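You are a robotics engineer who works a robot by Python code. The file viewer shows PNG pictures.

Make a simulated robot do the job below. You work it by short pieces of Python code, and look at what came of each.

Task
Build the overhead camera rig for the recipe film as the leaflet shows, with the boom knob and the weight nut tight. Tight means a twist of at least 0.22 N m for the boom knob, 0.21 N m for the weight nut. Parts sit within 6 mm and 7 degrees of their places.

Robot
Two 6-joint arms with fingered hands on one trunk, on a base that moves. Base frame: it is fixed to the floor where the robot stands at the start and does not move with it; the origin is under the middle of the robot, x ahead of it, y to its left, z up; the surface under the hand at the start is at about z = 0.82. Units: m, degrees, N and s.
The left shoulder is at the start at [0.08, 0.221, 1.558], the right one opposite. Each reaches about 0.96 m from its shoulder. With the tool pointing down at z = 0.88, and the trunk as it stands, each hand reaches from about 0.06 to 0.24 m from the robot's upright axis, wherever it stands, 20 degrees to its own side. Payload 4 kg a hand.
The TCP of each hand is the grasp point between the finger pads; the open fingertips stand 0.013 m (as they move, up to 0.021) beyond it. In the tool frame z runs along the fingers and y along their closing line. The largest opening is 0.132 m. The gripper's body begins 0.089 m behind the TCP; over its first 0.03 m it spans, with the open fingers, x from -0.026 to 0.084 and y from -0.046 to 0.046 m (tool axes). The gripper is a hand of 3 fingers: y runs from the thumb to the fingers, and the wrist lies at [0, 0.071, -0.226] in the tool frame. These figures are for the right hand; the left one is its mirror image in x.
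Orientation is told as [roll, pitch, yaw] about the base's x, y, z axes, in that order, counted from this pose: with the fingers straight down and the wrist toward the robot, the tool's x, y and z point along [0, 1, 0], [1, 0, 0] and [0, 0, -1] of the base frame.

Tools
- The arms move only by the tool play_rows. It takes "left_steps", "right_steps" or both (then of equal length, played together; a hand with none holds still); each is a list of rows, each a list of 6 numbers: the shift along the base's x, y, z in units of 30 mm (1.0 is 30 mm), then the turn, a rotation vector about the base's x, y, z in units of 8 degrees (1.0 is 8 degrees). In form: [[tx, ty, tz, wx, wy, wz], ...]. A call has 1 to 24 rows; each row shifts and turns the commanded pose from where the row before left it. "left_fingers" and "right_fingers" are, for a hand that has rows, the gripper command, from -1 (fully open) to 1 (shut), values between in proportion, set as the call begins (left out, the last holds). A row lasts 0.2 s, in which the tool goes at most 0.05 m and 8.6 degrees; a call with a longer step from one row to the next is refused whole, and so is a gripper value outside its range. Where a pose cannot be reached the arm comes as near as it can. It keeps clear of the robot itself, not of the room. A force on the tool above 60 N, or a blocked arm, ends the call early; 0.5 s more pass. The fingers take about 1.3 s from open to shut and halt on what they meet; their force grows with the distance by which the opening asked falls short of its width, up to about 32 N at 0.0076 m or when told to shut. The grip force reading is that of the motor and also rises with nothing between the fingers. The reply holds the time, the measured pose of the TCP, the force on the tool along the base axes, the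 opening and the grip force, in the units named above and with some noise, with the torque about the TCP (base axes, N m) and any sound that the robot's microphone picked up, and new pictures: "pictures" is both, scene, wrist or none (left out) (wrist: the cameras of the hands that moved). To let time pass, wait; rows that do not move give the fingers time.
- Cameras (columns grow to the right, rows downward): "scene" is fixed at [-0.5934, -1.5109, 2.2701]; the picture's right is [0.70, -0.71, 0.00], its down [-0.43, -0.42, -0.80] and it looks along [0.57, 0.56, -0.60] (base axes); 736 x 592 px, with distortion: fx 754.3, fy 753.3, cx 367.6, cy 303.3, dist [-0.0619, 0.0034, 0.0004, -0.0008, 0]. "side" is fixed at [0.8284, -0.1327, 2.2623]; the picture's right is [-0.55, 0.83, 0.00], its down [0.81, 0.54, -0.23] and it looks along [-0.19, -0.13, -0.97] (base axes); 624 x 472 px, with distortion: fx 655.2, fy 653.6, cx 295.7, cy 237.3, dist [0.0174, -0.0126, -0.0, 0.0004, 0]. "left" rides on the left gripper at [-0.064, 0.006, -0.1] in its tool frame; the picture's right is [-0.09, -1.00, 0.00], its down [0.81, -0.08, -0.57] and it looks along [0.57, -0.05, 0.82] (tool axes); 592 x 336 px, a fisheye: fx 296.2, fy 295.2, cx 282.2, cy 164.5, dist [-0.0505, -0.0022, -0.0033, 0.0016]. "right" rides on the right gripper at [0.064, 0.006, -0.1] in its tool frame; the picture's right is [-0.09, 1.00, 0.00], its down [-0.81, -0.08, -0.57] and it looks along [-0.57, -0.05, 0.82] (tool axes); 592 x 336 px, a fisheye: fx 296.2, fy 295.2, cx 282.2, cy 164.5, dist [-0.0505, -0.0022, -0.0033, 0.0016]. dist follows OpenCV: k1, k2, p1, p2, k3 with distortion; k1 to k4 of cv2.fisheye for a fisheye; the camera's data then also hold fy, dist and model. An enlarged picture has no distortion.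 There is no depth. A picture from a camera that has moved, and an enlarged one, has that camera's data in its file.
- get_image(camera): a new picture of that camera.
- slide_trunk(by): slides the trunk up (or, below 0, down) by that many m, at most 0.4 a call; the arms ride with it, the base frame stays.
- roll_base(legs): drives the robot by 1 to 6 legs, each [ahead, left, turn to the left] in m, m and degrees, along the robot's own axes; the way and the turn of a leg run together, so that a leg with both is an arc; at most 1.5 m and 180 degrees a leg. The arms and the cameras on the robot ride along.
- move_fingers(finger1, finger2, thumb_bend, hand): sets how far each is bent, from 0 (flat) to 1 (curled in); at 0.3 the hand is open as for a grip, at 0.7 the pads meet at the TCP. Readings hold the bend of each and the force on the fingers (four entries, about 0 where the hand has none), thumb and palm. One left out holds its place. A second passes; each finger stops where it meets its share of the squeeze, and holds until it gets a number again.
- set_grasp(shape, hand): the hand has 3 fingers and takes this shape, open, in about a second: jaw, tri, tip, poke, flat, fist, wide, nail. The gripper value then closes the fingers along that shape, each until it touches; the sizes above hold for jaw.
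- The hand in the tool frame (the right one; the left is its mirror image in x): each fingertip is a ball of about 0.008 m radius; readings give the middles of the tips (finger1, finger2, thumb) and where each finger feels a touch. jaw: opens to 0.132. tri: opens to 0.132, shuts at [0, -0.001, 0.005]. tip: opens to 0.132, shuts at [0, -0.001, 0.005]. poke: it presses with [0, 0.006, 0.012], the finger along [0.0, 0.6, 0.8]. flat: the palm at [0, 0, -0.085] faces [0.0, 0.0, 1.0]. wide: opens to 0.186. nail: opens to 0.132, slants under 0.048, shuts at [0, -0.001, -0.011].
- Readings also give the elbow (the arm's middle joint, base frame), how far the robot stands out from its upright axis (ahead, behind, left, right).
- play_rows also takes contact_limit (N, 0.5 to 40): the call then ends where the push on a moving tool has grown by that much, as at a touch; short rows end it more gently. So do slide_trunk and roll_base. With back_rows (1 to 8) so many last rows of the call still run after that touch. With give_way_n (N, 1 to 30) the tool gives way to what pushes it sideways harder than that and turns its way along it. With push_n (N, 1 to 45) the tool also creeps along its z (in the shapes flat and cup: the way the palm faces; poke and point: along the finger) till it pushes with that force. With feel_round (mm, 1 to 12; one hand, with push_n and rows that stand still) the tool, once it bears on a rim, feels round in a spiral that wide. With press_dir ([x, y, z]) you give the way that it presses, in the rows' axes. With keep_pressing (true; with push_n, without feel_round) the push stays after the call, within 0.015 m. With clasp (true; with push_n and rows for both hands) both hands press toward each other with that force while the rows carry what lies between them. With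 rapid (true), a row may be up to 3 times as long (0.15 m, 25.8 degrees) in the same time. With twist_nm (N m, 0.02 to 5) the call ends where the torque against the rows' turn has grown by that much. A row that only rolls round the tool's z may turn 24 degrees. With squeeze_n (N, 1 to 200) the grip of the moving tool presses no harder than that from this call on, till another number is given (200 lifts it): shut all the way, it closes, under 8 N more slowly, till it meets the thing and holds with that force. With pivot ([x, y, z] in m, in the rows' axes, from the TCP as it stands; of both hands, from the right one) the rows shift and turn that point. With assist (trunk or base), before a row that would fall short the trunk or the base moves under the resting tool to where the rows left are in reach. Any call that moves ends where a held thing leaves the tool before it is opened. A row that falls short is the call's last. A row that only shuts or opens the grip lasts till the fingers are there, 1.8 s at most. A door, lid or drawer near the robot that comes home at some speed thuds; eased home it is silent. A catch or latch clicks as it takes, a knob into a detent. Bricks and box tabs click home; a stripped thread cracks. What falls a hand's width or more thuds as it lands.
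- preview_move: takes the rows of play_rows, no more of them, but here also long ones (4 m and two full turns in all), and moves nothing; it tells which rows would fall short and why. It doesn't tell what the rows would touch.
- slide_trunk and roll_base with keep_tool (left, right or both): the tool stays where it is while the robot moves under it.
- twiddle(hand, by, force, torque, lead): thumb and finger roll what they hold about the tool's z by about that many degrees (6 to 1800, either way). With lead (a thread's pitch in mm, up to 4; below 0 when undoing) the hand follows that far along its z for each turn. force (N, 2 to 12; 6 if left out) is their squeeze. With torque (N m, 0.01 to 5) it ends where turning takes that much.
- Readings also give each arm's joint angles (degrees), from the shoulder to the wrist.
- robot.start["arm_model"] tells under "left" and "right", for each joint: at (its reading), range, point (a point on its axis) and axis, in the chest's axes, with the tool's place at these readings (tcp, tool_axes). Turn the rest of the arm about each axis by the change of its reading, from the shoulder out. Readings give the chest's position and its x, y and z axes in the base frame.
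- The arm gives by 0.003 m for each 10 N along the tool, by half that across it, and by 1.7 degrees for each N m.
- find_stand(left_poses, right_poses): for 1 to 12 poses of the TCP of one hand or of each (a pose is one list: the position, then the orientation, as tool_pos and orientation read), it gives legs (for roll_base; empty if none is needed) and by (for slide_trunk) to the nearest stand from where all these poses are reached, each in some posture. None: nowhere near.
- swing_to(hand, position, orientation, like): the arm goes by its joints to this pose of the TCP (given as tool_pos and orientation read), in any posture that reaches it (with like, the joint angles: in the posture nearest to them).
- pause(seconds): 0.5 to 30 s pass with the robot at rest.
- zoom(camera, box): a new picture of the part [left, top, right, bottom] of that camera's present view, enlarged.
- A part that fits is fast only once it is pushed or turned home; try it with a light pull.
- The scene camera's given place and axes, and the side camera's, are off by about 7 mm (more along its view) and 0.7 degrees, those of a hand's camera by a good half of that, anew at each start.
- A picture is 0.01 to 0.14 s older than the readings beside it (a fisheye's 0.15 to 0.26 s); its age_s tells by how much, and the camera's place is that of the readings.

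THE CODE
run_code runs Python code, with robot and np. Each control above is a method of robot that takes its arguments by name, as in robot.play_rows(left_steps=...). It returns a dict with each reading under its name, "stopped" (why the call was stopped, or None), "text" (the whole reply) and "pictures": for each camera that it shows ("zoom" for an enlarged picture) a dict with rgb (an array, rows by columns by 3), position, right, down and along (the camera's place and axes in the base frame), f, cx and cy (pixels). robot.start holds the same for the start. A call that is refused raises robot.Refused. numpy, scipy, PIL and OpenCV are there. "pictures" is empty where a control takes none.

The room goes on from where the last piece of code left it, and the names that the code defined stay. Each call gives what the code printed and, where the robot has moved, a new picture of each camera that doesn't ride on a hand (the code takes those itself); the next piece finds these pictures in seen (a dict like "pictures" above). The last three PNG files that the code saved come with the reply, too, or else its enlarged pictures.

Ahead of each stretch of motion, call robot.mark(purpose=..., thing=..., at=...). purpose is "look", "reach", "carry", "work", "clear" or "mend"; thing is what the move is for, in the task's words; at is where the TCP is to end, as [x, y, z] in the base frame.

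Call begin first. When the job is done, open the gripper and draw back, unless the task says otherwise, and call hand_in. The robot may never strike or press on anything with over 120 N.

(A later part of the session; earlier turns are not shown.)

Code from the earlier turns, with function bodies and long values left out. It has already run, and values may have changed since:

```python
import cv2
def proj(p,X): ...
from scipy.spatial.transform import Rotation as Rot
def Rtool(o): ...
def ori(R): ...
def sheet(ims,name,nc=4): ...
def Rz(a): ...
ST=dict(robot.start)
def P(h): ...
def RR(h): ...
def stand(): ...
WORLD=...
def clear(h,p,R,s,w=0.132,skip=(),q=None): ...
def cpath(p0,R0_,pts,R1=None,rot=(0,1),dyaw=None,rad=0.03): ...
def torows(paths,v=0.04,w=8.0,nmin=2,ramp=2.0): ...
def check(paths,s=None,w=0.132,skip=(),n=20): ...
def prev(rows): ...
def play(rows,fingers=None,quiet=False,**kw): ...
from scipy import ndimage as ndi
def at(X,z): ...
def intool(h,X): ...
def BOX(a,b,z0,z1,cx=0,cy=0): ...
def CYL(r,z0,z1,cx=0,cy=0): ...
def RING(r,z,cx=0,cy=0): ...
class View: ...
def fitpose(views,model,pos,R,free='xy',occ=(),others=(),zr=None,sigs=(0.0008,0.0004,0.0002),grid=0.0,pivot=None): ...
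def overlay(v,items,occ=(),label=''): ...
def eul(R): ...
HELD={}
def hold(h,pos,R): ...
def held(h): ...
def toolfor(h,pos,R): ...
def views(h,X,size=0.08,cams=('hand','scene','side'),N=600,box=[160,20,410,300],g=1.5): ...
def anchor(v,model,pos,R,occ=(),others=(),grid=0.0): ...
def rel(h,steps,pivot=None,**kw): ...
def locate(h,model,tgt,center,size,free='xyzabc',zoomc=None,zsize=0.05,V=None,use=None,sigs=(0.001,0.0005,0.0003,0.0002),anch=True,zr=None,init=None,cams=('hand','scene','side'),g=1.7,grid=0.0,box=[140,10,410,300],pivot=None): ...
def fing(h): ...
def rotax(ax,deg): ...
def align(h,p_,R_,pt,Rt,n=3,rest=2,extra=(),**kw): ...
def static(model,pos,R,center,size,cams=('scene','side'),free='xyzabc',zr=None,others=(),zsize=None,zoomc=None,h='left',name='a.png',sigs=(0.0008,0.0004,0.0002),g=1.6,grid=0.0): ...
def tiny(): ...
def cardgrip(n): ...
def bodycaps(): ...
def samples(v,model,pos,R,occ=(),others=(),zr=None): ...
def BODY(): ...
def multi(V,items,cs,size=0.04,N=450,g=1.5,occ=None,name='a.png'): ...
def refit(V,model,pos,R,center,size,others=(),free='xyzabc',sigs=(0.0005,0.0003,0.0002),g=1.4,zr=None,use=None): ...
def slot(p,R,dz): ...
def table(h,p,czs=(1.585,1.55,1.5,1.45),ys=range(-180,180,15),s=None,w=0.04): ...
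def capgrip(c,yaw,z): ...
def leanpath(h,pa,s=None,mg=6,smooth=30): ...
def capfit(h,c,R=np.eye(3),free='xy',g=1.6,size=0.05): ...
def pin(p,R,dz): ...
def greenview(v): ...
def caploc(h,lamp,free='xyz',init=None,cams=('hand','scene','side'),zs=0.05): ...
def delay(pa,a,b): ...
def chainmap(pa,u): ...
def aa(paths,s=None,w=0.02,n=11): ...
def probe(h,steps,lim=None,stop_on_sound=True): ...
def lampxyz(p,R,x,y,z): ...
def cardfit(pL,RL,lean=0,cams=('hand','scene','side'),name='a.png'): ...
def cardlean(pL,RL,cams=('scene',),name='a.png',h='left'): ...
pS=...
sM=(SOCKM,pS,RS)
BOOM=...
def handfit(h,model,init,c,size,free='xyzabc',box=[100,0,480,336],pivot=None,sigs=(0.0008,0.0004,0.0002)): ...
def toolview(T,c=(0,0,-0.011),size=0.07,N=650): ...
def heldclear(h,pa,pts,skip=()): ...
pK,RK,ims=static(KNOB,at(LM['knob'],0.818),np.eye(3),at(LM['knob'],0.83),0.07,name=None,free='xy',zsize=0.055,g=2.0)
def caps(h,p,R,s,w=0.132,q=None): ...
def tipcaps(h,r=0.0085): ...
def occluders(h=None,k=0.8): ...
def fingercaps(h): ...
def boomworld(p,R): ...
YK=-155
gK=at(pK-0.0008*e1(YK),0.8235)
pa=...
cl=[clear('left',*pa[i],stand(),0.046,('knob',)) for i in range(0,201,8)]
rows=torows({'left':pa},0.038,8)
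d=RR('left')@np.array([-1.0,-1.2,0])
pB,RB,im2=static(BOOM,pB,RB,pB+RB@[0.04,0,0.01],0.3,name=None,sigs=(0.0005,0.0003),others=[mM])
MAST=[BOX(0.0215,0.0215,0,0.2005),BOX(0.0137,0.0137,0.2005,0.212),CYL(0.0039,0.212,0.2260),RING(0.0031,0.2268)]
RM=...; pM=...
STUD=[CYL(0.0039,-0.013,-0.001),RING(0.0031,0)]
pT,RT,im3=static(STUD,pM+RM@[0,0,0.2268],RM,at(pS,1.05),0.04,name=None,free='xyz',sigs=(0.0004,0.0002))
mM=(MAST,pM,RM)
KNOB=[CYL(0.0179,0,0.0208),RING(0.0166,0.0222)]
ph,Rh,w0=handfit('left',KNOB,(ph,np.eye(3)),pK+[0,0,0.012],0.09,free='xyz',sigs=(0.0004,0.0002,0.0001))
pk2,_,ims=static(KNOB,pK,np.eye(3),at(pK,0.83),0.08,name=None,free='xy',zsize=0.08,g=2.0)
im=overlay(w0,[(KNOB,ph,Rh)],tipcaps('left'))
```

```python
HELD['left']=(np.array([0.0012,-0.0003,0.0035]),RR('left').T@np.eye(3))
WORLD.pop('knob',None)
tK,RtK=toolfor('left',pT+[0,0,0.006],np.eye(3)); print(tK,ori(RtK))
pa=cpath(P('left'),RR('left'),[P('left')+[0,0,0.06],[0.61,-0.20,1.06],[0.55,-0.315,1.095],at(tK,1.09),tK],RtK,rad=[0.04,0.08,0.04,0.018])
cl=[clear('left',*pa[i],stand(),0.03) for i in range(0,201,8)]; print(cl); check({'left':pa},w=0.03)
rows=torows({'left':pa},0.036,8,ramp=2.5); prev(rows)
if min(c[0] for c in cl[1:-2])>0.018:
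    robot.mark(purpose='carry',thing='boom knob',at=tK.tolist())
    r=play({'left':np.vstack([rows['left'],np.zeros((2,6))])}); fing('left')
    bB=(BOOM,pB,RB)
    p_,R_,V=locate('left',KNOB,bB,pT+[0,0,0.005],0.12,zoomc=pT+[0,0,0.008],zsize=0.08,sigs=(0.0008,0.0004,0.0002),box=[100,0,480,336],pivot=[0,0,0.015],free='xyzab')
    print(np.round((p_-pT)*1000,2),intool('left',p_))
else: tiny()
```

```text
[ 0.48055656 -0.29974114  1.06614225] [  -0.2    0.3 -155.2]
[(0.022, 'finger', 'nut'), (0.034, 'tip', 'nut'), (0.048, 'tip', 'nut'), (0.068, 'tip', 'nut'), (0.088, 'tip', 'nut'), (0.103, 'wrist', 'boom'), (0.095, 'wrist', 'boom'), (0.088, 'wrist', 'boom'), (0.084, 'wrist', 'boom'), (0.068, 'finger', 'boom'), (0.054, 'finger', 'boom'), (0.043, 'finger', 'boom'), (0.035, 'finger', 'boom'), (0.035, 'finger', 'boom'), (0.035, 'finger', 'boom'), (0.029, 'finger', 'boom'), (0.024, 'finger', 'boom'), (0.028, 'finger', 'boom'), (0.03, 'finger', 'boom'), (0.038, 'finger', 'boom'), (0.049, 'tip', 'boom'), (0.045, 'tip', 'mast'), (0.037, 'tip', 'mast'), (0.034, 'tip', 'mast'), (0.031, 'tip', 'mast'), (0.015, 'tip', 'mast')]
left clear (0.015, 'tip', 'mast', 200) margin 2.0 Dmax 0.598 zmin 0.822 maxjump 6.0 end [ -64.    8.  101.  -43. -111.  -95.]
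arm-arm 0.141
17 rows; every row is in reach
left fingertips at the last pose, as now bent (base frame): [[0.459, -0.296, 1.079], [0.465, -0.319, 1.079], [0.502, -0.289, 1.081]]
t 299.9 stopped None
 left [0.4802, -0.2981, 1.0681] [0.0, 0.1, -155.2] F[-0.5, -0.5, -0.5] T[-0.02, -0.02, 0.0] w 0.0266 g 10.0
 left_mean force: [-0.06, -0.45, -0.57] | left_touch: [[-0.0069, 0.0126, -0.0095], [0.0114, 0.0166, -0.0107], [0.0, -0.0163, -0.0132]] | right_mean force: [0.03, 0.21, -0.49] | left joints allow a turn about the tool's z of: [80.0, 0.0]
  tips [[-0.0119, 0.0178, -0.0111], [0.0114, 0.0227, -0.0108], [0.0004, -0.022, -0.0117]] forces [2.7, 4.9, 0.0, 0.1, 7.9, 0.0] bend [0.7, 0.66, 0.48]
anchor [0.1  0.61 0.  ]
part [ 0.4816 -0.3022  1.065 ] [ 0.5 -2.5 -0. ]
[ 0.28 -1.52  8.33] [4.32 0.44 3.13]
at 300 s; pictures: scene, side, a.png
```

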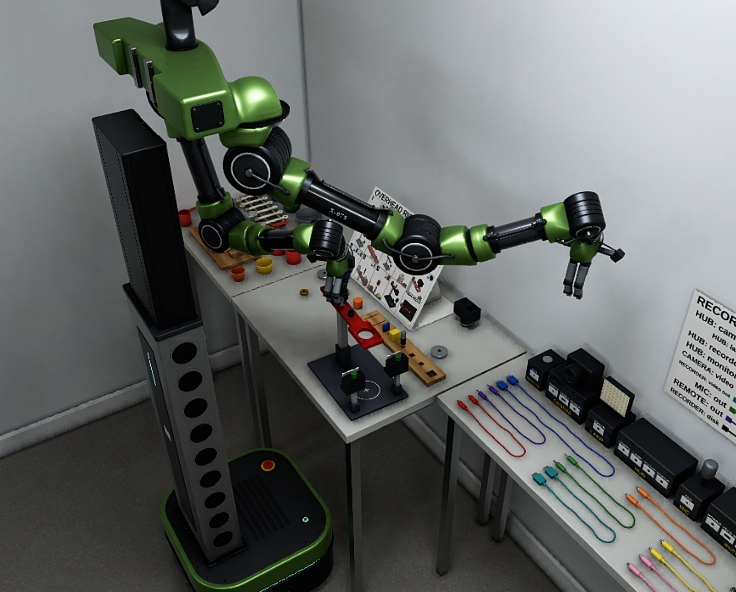

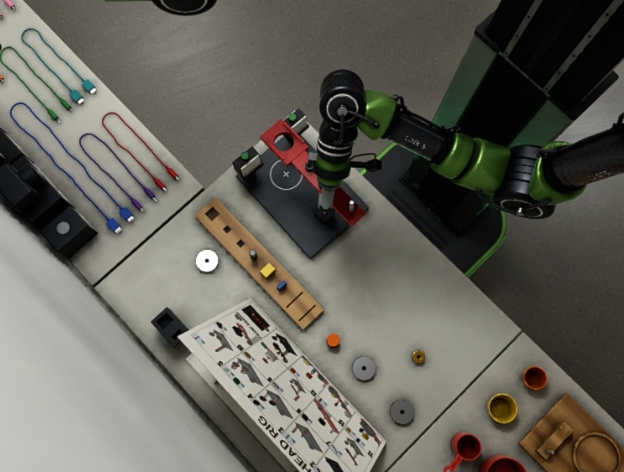

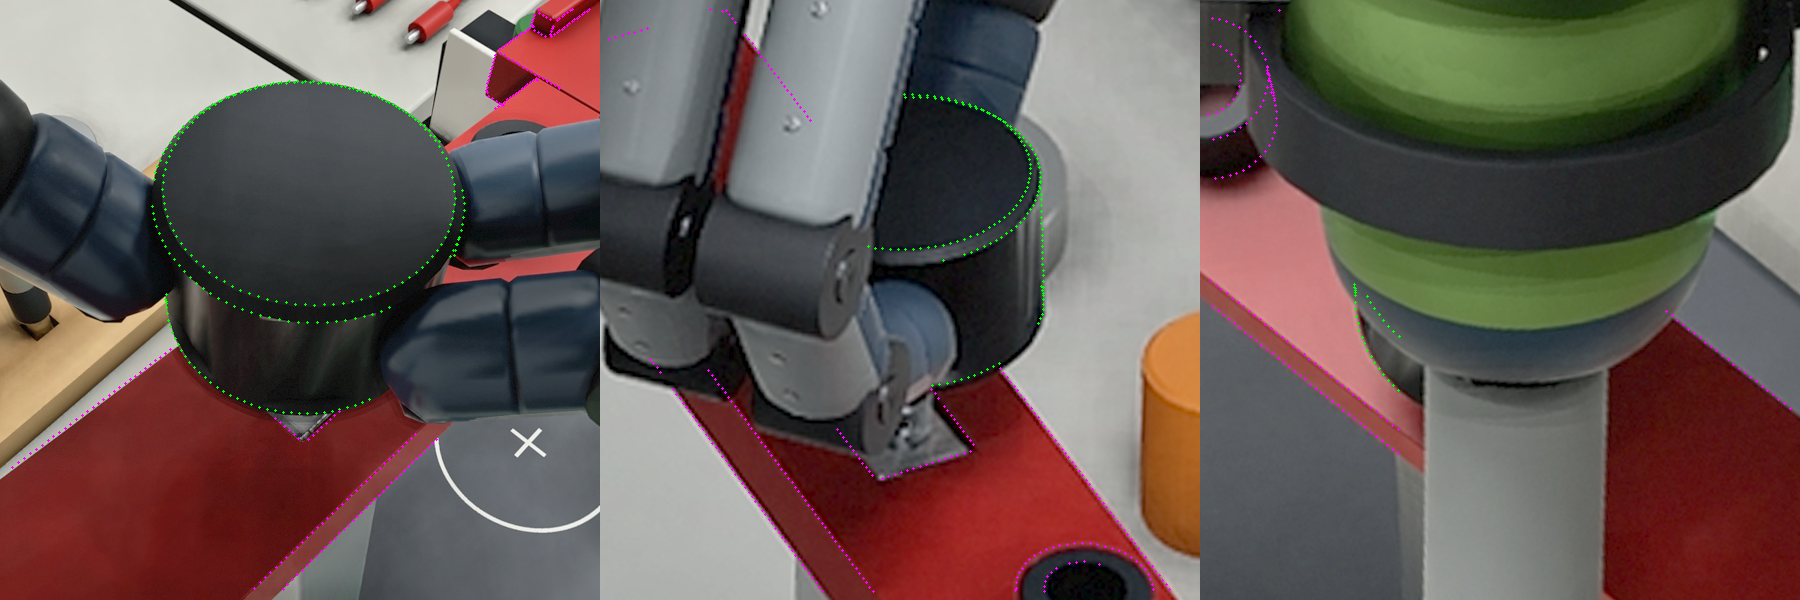

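```python
robot.mark(purpose='carry',thing='boom knob',at=(P('left')-[0,0,0.012]).tolist())
r=align('left',p_,R_,pT+[0,0,0.002],rotax(np.array([1.,0,0]),0.3)@Rz(eul(R_)[2]),n=3,rest=2); fing('left')
p_,R_,V=locate('left',KNOB,bB,pT+[0,0,0.005],0.12,zoomc=pT+[0,0,0.008],zsize=0.07,sigs=(0.0006,0.0003,0.0002),box=[100,0,480,336],pivot=[0,0,0.015],free='xyzab')
print(np.round((p_-pT)*1000,2),intool('left',p_))
```

```text
t 300.9 stopped None
 left [0.4803, -0.2976, 1.0624] [-1.1, -2.1, -155.2] F[-0.7, -0.4, 0.3] T[0.0, 0.0, -0.01] w 0.0270 g 10.2
 left_mean force: [-0.39, 0.13, -0.18] | left_touch: [[-0.0065, 0.0131, -0.0093], [0.0114, 0.017, -0.0109], [0.0002, -0.0165, -0.0129]] | right_mean force: [-0.16, 0.21, 0.44] | left joints allow a turn about the tool's z of: [80.0, 0.0]
  tips [[-0.0119, 0.0178, -0.0111], [0.0114, 0.0227, -0.0108], [0.0004, -0.022, -0.0117]] forces [2.6, 5.4, 0.0, 0.0, 8.4, 0.1] bend [0.7, 0.66, 0.48]
anchor [0.64 1.2  0.  ]
part [ 0.481  -0.3018  1.0598] [ 0.5  0.8 -0. ]
[-0.33 -1.08  3.15] [4.13 1.   2.57]
at 301 s; pictures: scene, side, a.png
```

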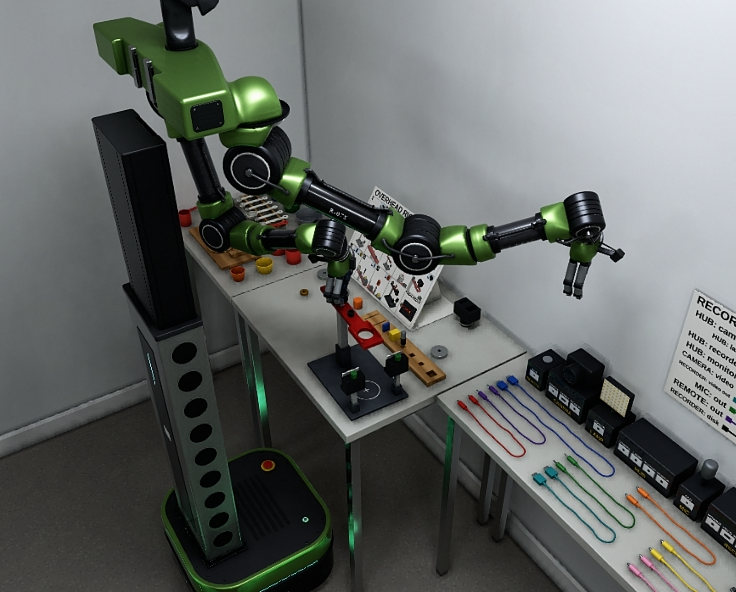

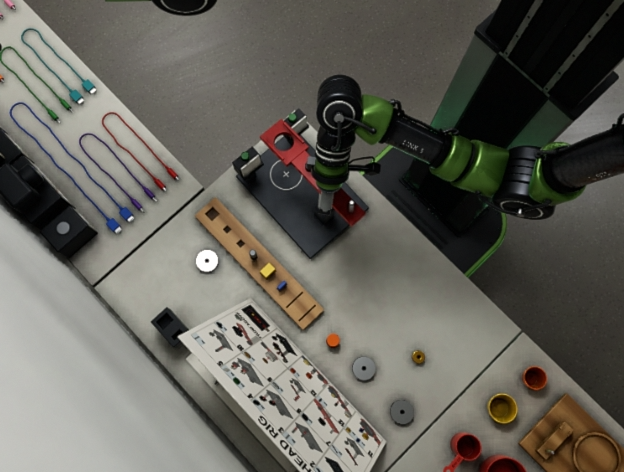

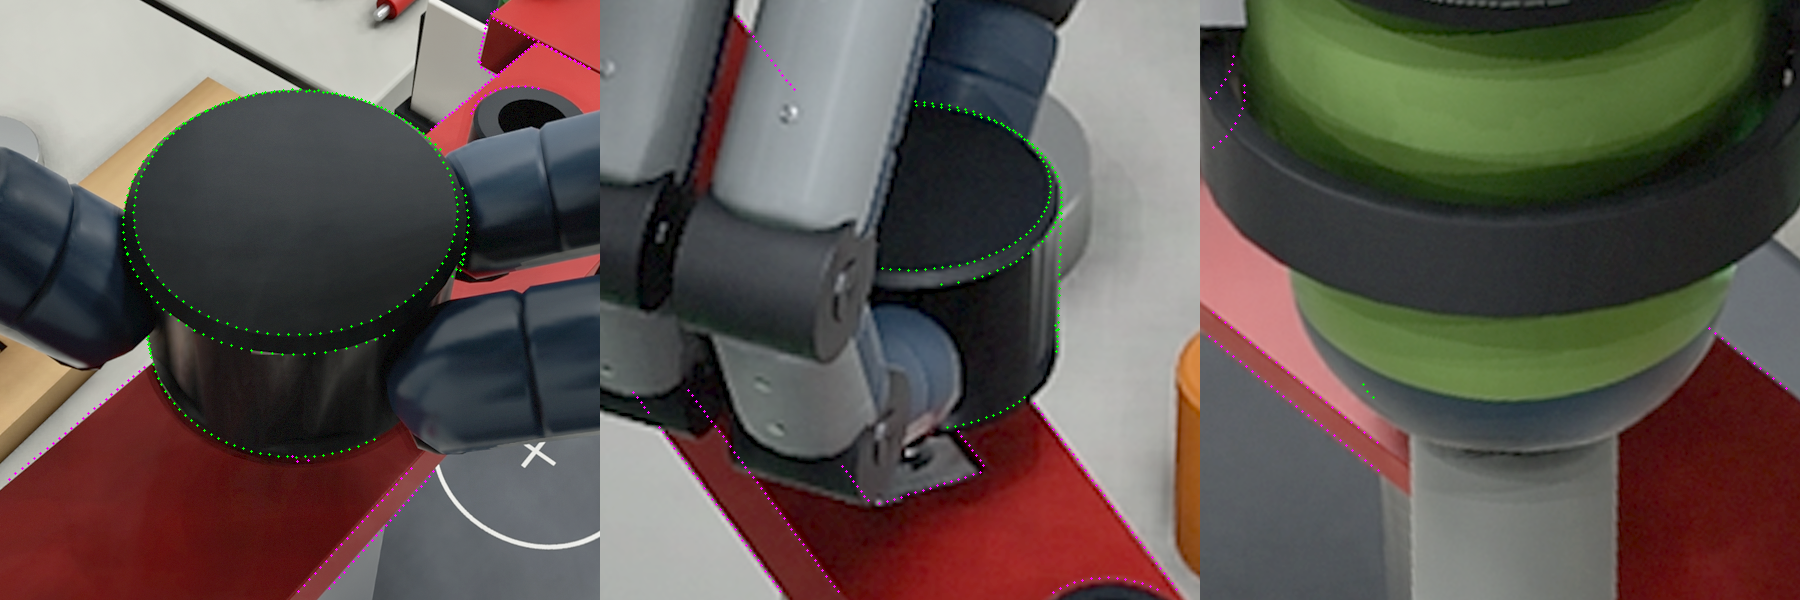

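```python
x0=P('left').copy()
r=rel('left',[((0.3,1.0,-0.8),None,1),((0,0,0),None,1),((0,0,-15),None,12),((0,0,0),None,2)],contact_limit=2.0)
print((P('left')-x0)*1000); fing('left')
p_,R_,V=locate('left',KNOB,bB,pT+[0,0,0.0],0.12,zoomc=pT+[0,0,0.004],zsize=0.07,sigs=(0.0006,0.0003,0.0002),box=[100,0,480,336],pivot=[0,0,0.015],free='xyzab')
print(np.round((p_-pT)*1000,2),intool('left',p_))
```

```text
t 302.5 stopped stopped in row 5 (left hand): the force on the tool changed by as much as was asked; the commanded pose now lies on the row's line, as far along as the tool got
 left [0.4814, -0.297, 1.0597] [-1.1, -2.1, -155.2] F[-0.1, 0.1, 0.0] T[-0.02, 0.01, 0.0] w 0.0267 g 9.7
 left_touch: [[-0.0069, 0.0126, -0.0079], [0.0113, 0.017, -0.0123], [0.0002, -0.0161, -0.0124]] | left joints allow a turn about the tool's z of: [80.0, 0.0] | stopped in row 5 (left hand): the force on the tool changed by as much as was asked; the commanded pose now lies on the row's line, as far along as the tool got
[ 1.1  0.6 -2.7]
  tips [[-0.0125, 0.0182, -0.0125], [0.0124, 0.0226, -0.0119], [0.0004, -0.022, -0.0117]] forces [2.8, 6.2, 0.0, 0.0, 9.0, 0.0] bend [0.7, 0.66, 0.48]
anchor [ 0.79 -1.04  0.  ]
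part [ 0.4822 -0.3001  1.0576] [ 3.6  1.4 -0. ]
[0.85 0.63 0.95] [3.14 0.49 2.06]
at 302 s; pictures: scene, side, a.png
```

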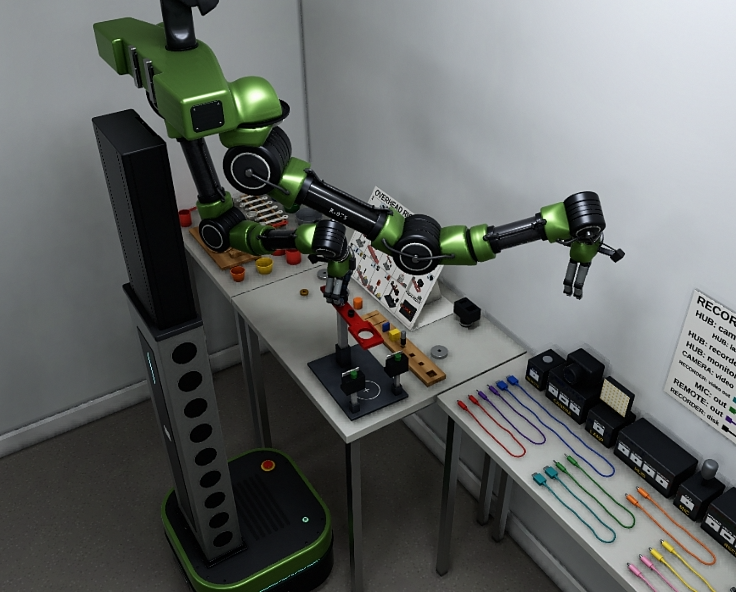

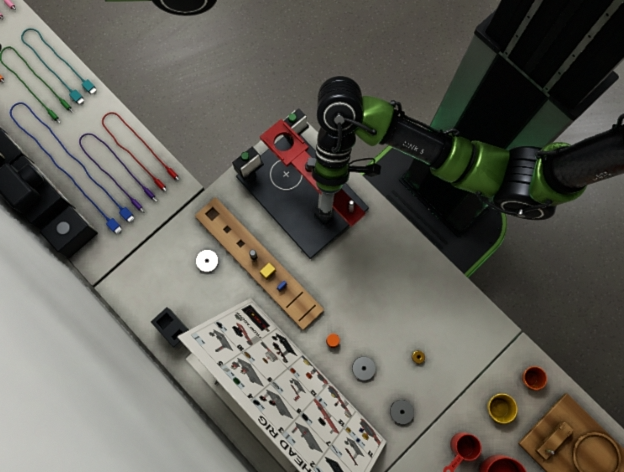

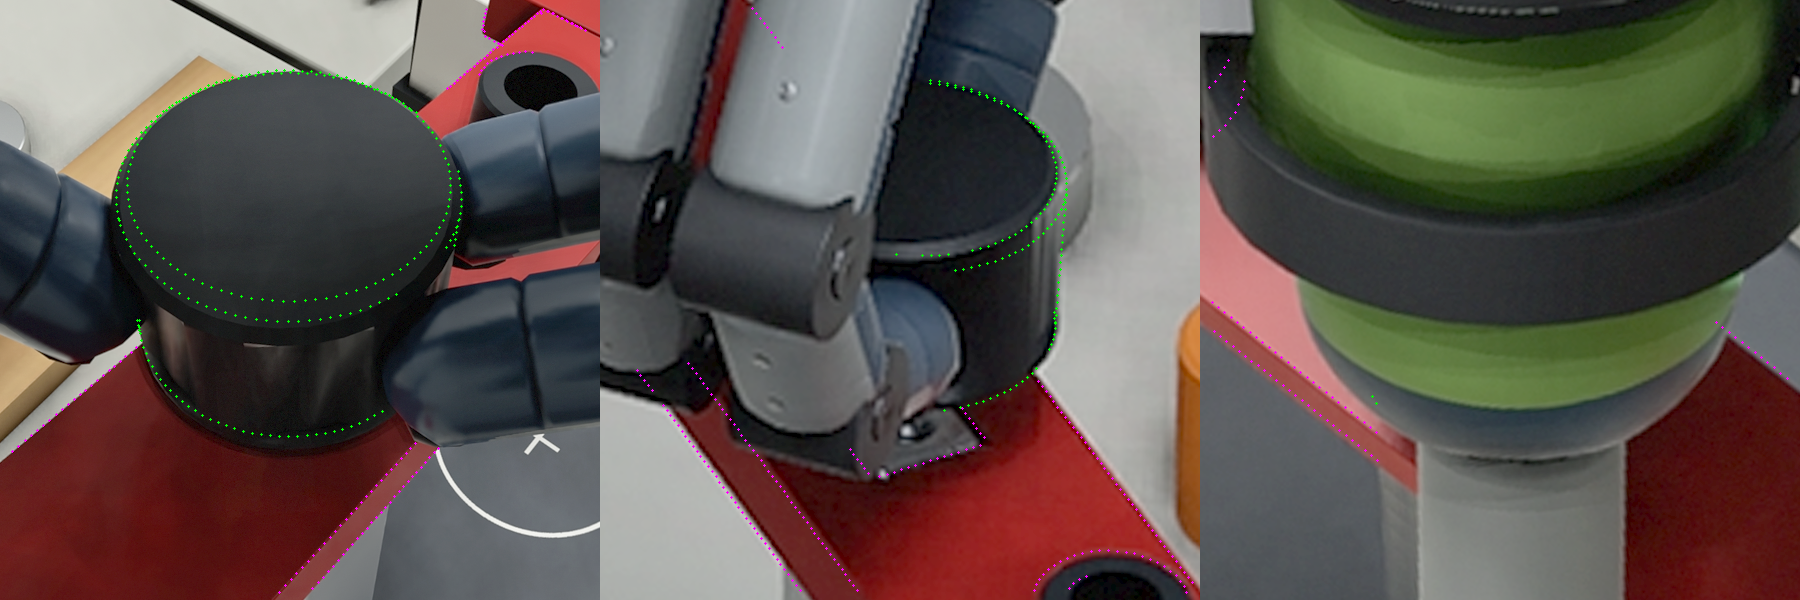

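```python
res=[]
for a0 in(-3,-7,-10):
    res.append(refit(V,KNOB,pT+[0,0.0,0.0],rotax(np.array([1.,0,0]),a0),pT+[0,0,0.008],0.08,[bB],free='xyzab',sigs=(0.0008,0.0004,0.0002),g=2.0,use=[0,1]))
    print(np.round((res[-1][0]-pT)*1000,2))
p_,R_=res[1]
multi(V[:2],[(KNOB,p_,R_),bB],[pT+[0,0,0.006]],size=0.06,N=900,g=2.2)
```

```text
refit [ 0.4825 -0.3005  1.0573] [-1.8  0.1  0. ]
[1.18 0.23 0.67]
refit [ 0.4825 -0.3005  1.0573] [-1.8  0.1  0. ]
[1.18 0.23 0.67]
refit [ 0.4825 -0.3005  1.0573] [-1.8  0.1  0. ]
[1.18 0.23 0.68]
at 302 s; pictures: a.png
```

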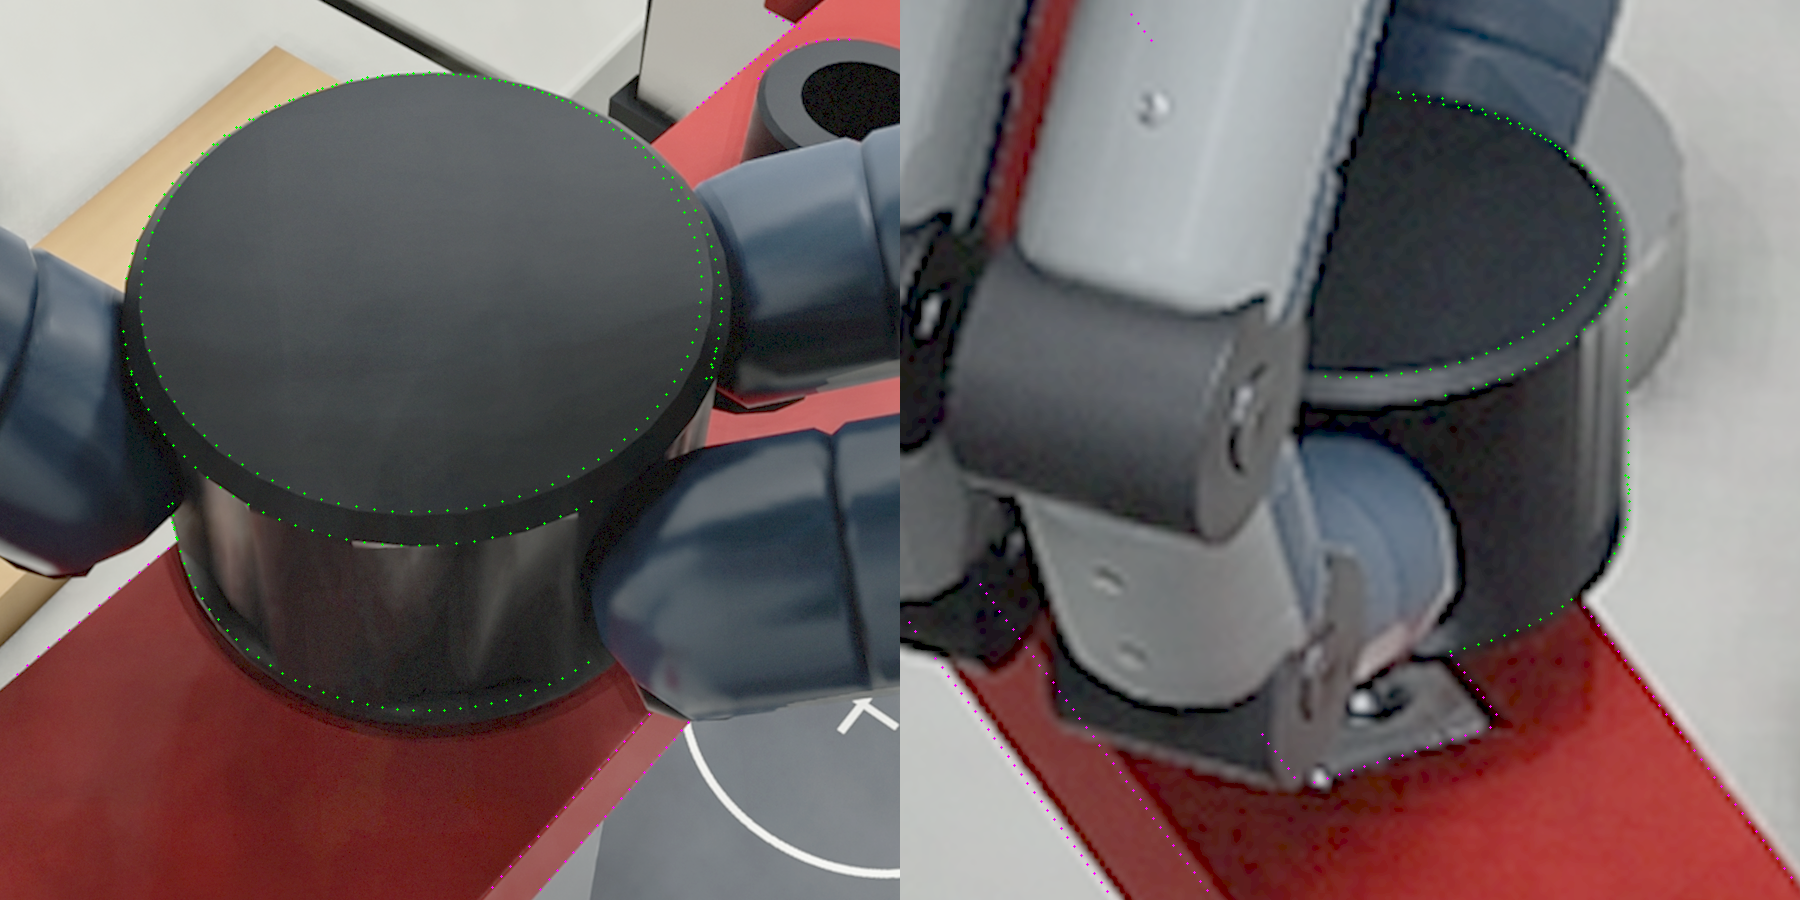

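```python
Rk0=rotax(np.array([1.,0,0]),0.3)
r=align('left',p_,R_,pT+[0,0,0.0017],Rk0,n=2,rest=4,fingers={'left':1},squeeze_n=18); fing('left')
def partloc(h,model,init,ref,c,size=0.08,N=900,g=2.0,free='xyzab',inits=((0,0),(3,0),(-3,0),(0,3),(0,-3)),use=(0,1),pivot=None,zr=None,others=(),refsize=0.14,name='a.png',show=None):
    W=views(h,c,refsize,('hand','scene','side'),1000,box=[100,0,480,336]); oc=occluders()
    for m in(ref[:1] if ref else []): anchor(W[0],*m,oc,[(model,)+tuple(init)]+list(ref[1:]))
    U=[]
    for i in use:
        w=View(W[i].T,c,size,1000,g); w.p['position']=W[i].p['position']; U.append(w)
    def score(p,R):
        tot=0
        for v in U:
            Pn,Tn=samples(v,model,p,R,oc,list(others),zr)
            if len(Pn)<3: continue
            Wp=Pn@R.T+p; uv=proj(v.p,Wp); t=proj(v.p,Wp+1e-4*Tn@R.T)-uv; t/=np.linalg.norm(t,axis=1)[:,None]+1e-12
            G=v.grad(0.0002); gg=np.stack([ndi.map_coordinates(G[...,k],[uv[:,1],uv[:,0]],order=1) for k in range(6)],1)
            tot+=np.sqrt(np.linalg.norm(-gg[:,:3]*t[:,1:]+gg[:,3:]*t[:,:1],axis=1)+0.5).sum()/np.sqrt(len(Pn))
        return tot
    out=[]
    for a,b in inits:
        p,R=fitpose(U,model,init[0],Rot.from_rotvec(np.radians([a,b,0])).as_matrix()@init[1],free,oc,list(others),zr=zr,sigs=(0.0006,0.0003,0.0002),pivot=pivot); out.append((score(p,R),p,R))
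    out.sort(key=lambda x:-x[0]); _,p,R=out[0]
    print('fits',[(round(s_,1),np.round((p2-p)*1000,1).tolist(),eul(R2).tolist()) for s_,p2,R2 in out[:3]]); print('part',np.round(p,4),eul(R),'in tool',intool(h,p)); hold(h,p,R)
    multi([W[i] for i in(show or use)],[(model,p,R)]+list(ref or []),[c],size=size*0.8,N=min(N,1950//len(show or use)),g=g,name=name); return p,R,W
p_,R_,V=partloc('left',KNOB,(pT+[0,0,0.0017],Rk0),[bB],pT+[0,0,0.008],pivot=[0,0,0.015]); print(np.round((p_-pT)*1000,2))
```

```text
t 303.7 stopped None
 left [0.4804, -0.2965, 1.0611] [-3.1, -1.3, -155.0] F[-0.8, -0.4, -0.1] T[0.03, 0.02, 0.01] w 0.0262 g 16.9
 left_mean force: [0.05, -0.43, -0.36] | left_touch: [[-0.0072, 0.014, -0.0078], [0.011, 0.0172, -0.0117], [0.0011, -0.0152, -0.0131]] | right_mean force: [0.11, 0.24, 0.1] | left joints allow a turn about the tool's z of: [80.0, 0.0]
  tips [[-0.012, 0.0183, -0.0107], [0.0124, 0.0236, -0.0107], [0.0002, -0.0215, -0.0124]] forces [5.8, 9.5, 0.0, 0.0, 16.0, 0.0] bend [0.7, 0.66, 0.48]
anchor [0.53 0.27 0.  ]
fits [(np.float64(121.3), [0.0, 0.0, 0.0], [1.0, -1.8, 0.0]), (np.float64(120.9), [0.0, -0.0, -0.0], [0.9, -1.8, -0.0]), (np.float64(120.8), [0.0, 0.0, -0.0], [1.0, -1.8, 0.0])]
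part [ 0.4813 -0.301   1.0583] [ 1.  -1.8  0. ] in tool [4.58 0.99 2.62]
[-0.02 -0.28  1.62]
at 304 s; pictures: scene, side, a.png
```

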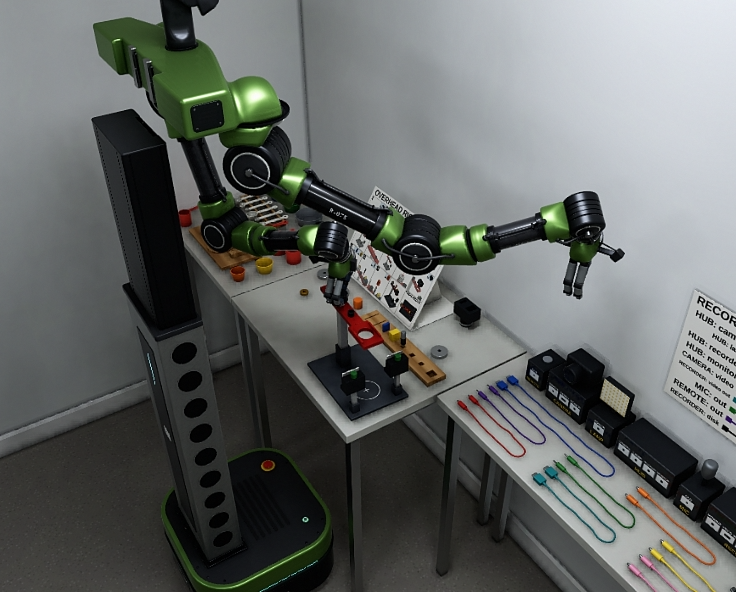

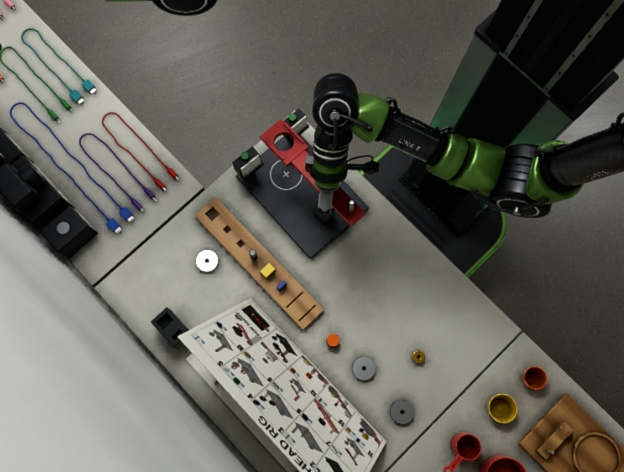

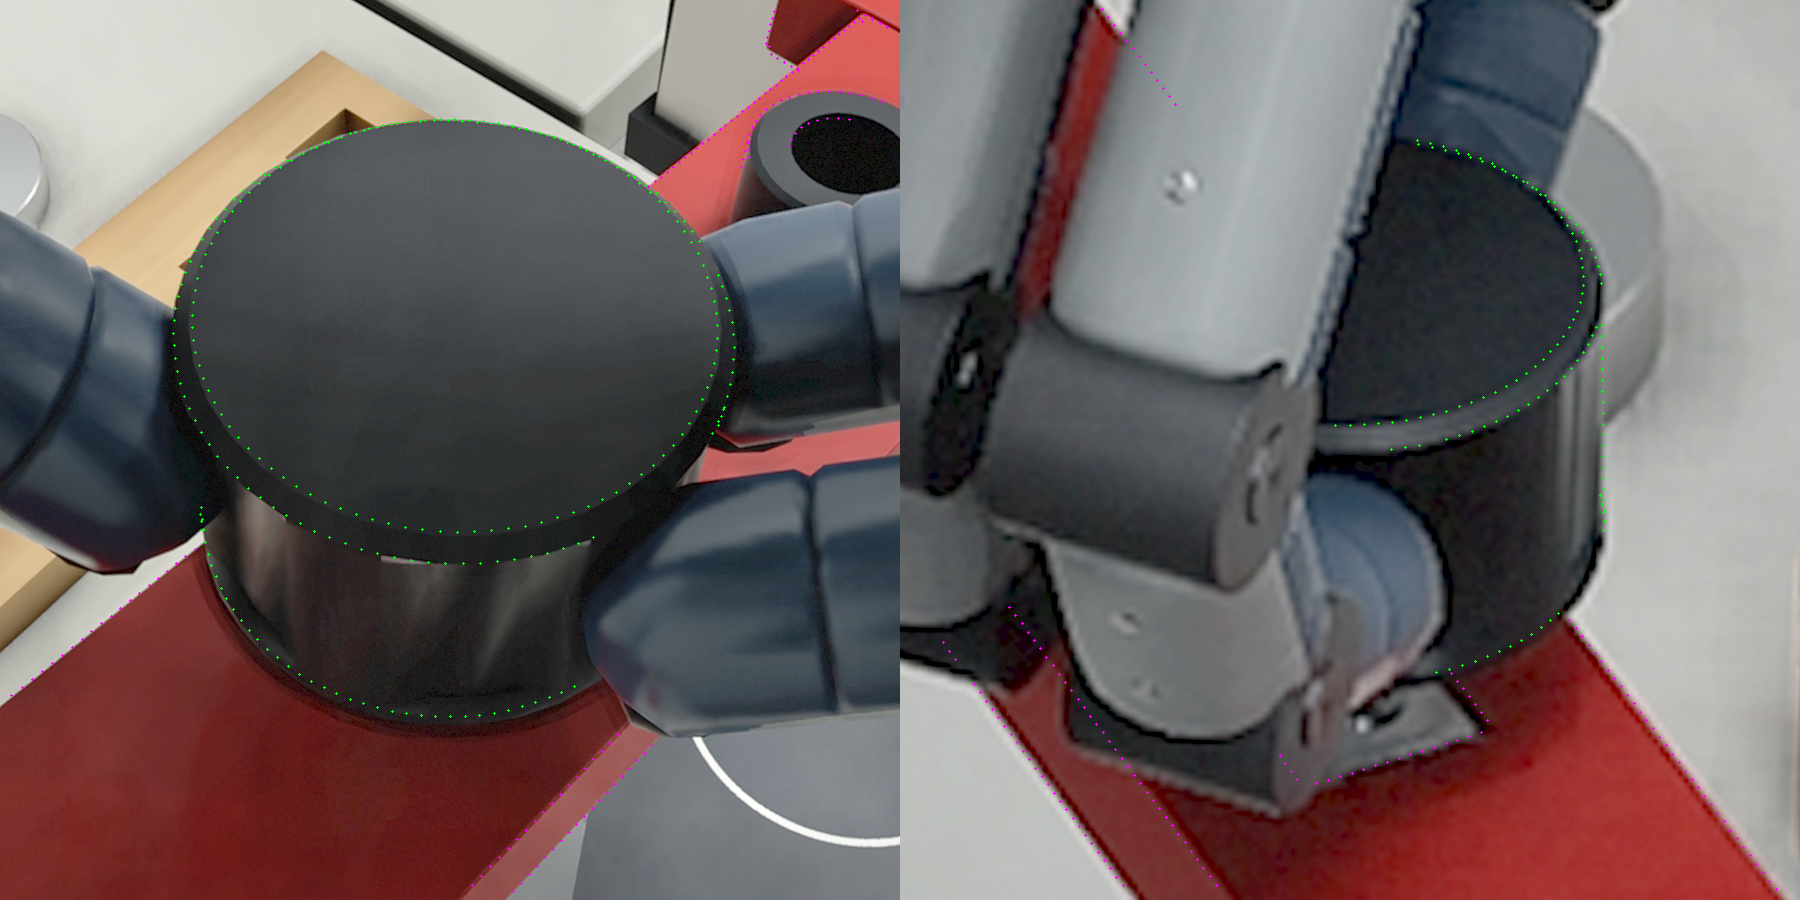

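```python
x0=P('left').copy()
r=rel('left',[((0,0.2,0),(-0.7,1.7,0),1),((0,0,0),None,1),((0,0,-10),None,10),((0,0,0),None,2)],pivot=p_,contact_limit=2.0)
print((P('left')-x0)*1000); fing('left')
p_,R_,V=partloc('left',KNOB,held('left'),[bB],pT+[0,0,0.006],pivot=[0,0,0.015]); print(np.round((p_-pT)*1000,2))
```

```text
t 307.0 stopped stopped in row 14 (left hand): the force on the tool changed by as much as was asked; the commanded pose now lies on the row's line, as far along as the tool got
 left [0.4806, -0.2958, 1.0518] [-2.8, -3.1, -154.9] F[0.8, -0.5, -1.4] T[0.01, -0.01, 0.0] w 0.0261 g 18.6
 left_mean force: [0.38, -0.32, -1.13] | left_touch: [[-0.0068, 0.0129, -0.0082], [0.0113, 0.0174, -0.0115], [-0.0004, -0.0152, -0.013]] | right_mean force: [-0.12, -0.06, 0.02] | left joints allow a turn about the tool's z of: [80.0, 0.0] | stopped in row 14 (left hand): the force on the tool changed by as much as was asked; the commanded pose now lies on the row's line, as far along as the tool got
[ 0.2  0.7 -9.3]
  tips [[-0.012, 0.0183, -0.0107], [0.0124, 0.0236, -0.0107], [0.0002, -0.0215, -0.0124]] forces [6.3, 9.6, 0.0, 0.0, 15.9, 0.0] bend [0.7, 0.66, 0.48]
anchor [0.6  1.93 0.  ]
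fits [(np.float64(116.4), [0.0, 0.0, 0.0], [0.9, -0.5, 0.2]), (np.float64(116.4), [0.0, 0.0, -0.0], [0.9, -0.6, 0.2]), (np.float64(116.0), [-0.2, -0.2, -0.1], [0.5, -0.1, 0.3])]
part [ 0.481  -0.3004  1.049 ] [ 0.9 -0.5  0.2] in tool [4.45 1.41 2.68]
[-0.33  0.31 -7.65]
at 307 s; pictures: scene, side, a.png
```

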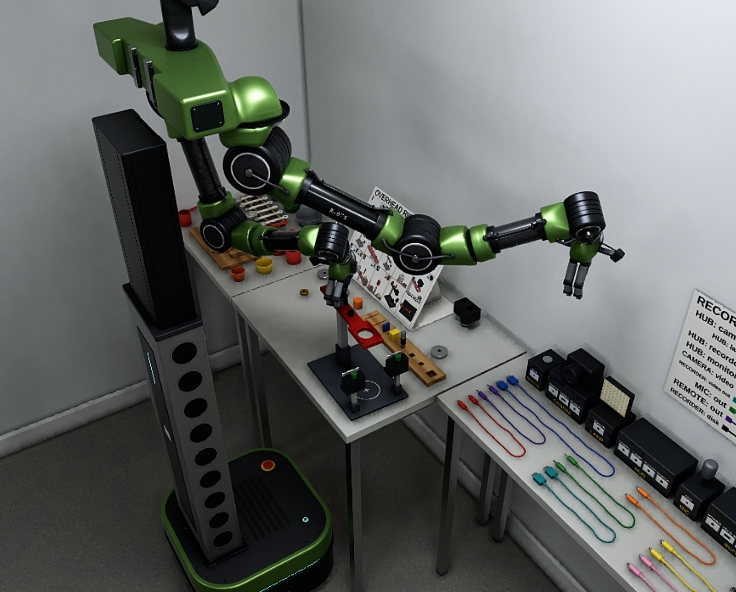

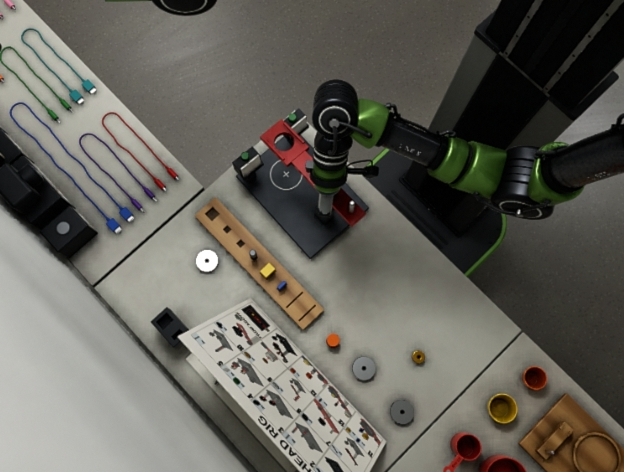

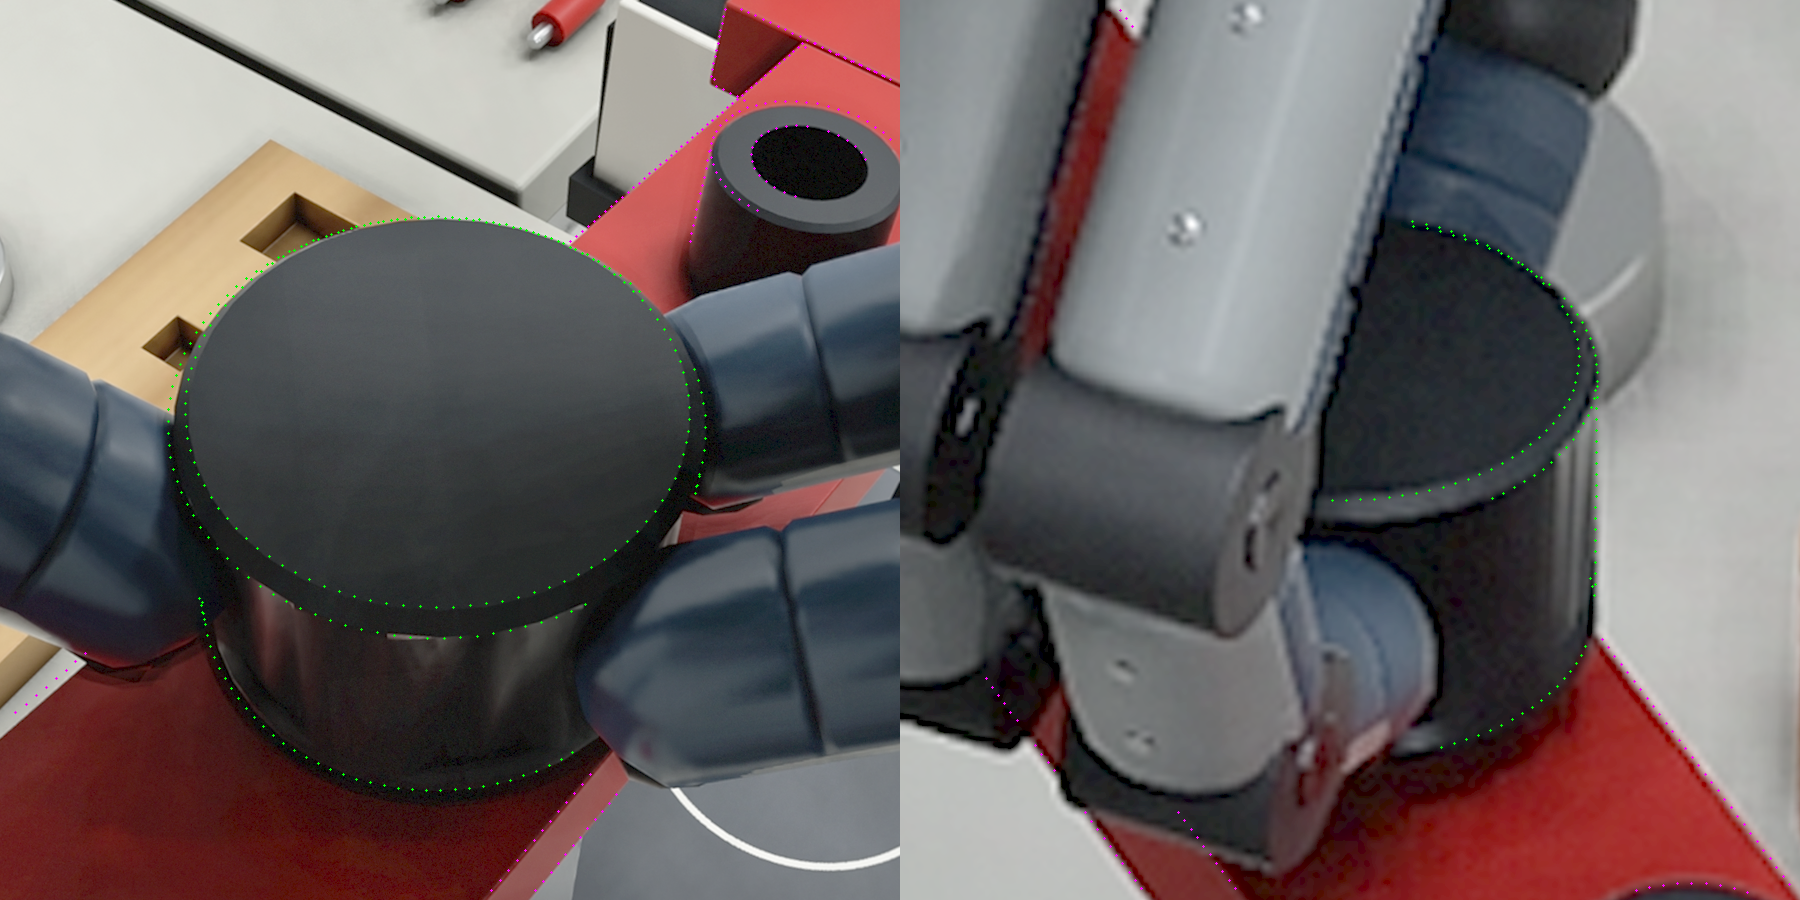

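```python
robot.mark(purpose='work',thing='boom knob',at=P('left').tolist())
x0=P('left').copy(); pk0=p_.copy()
axis=at(pT,p_[2]+0.014)
r=rel('left',[((0,0,0),None,1),((0,0,0),(0,0,-72),9),((0,0,0),None,2)],pivot=at(p_,p_[2]+0.014),push_n=2.5,press_dir=[0,0,-1],twist_nm=0.15)
print(r['text']); 
p_,R_,V=partloc('left',KNOB,held('left'),[bB],pT+[0,0,0.002],pivot=[0,0,0.015]); print(np.round((p_-pT)*1000,2))
```

```text
t 309.6 stopped None
 left [0.4858, -0.2979, 1.0512] [-2.9, -3.0, 133.1] F[0.5, 0.9, 2.4] T[-0.04, 0.01, 0.04] w 0.0257 g 18.2
 left_mean force: [0.99, 0.8, 1.78] | left_touch: [[-0.0065, 0.0124, -0.0073], [0.011, 0.0168, -0.0122], [-0.0005, -0.0153, -0.0119]] | right_mean force: [0.09, -0.19, 0.03] | left joints allow a turn about the tool's z of: [10.0, -70.0]
t: 309.6
left_tool_pos: [0.4858, -0.2979, 1.0512]
left_orientation: [-2.9, -3.0, 133.1]
left_force: [0.5, 0.9, 2.4]
left_mean force: [0.99, 0.8, 1.78]
left_ft_torque: [-0.04, 0.01, 0.04]
left_grip_width: 0.0257
left_grip_force: 18.2
left_shape: nail
left_bend: [0.7, 0.67, 0.48]
left_finger forces: [7.6, 9.5, 0.0, 0.0, 16.6, 0.1]
left_fingertips: [[-0.0116, 0.017, -0.0115], [0.0121, 0.0221, -0.0103], [0.0003, -0.022, -0.0133]]
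left_touch: [[-0.0065, 0.0124, -0.0073], [0.011, 0.0168, -0.0122], [-0.0005, -0.0153, -0.0119]]
left_joint angles: [-58.4, -1.8, 0.0, 110.2, -16.9, -75.1, -157.7]
left_elbow: [0.3236, 0.0562, 1.2056]
right_tool_pos: [0.6896, -0.8598, 1.2729]
right_orientation: [-0.3, -0.1, -164.7]
right_force: [1.0, 0.5, 0.7]
right_mean force: [0.09, -0.19, 0.03]
right_ft_torque: [0.0, -0.01, 0.0]
right_grip_width: 0.0172
right_grip_force: 0.1
right_shape: jaw
right_bend: [0.65, 0.65, 0.65]
right_finger forces: [0.1, 0.0, 0.1, 0.1, 0.0, 0.1]
right_fingertips: [[0.0115, 0.0174, 0.0059], [-0.0115, 0.0162, 0.0047], [0.0, -0.0174, 0.0042]]
right_joint angles: [40.5, 55.5, 0.0, 57.4, 36.8, -94.5, 121.0]
right_elbow: [0.4208, -0.6155, 1.4043]
left joints allow a turn about the tool's z of: [10.0, -70.0]
trunk travel left (down, up): [-0.838, 0.002]
robot x, y, heading: [0.1873, -0.1143, -12.4]
stands out: [0.707, 0.29, 0.317, 0.715]
chest position: [0.1921, -0.1203, 1.5849]
chest axes: [[0.9768, -0.2141, -0.0023], [0.2141, 0.9768, 0.0015], [0.0019, -0.002, 1.0]]
anchor [-0.66 -1.5   0.  ]
fits [(np.float64(104.5), [0.0, 0.0, 0.0], [-1.1, 1.6, -71.9]), (np.float64(103.1), [-0.0, -0.1, -0.0], [-1.2, 1.4, -71.8]), (np.float64(103.1), [-0.0, -0.1, -0.0], [-1.3, 1.4, -71.9])]
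part [ 0.4811 -0.301   1.0481] [ -1.1   1.6 -71.9] in tool [5.71 0.84 2.84]
[-0.29 -0.28 -8.51]
at 310 s; pictures: scene, side, a.png
```

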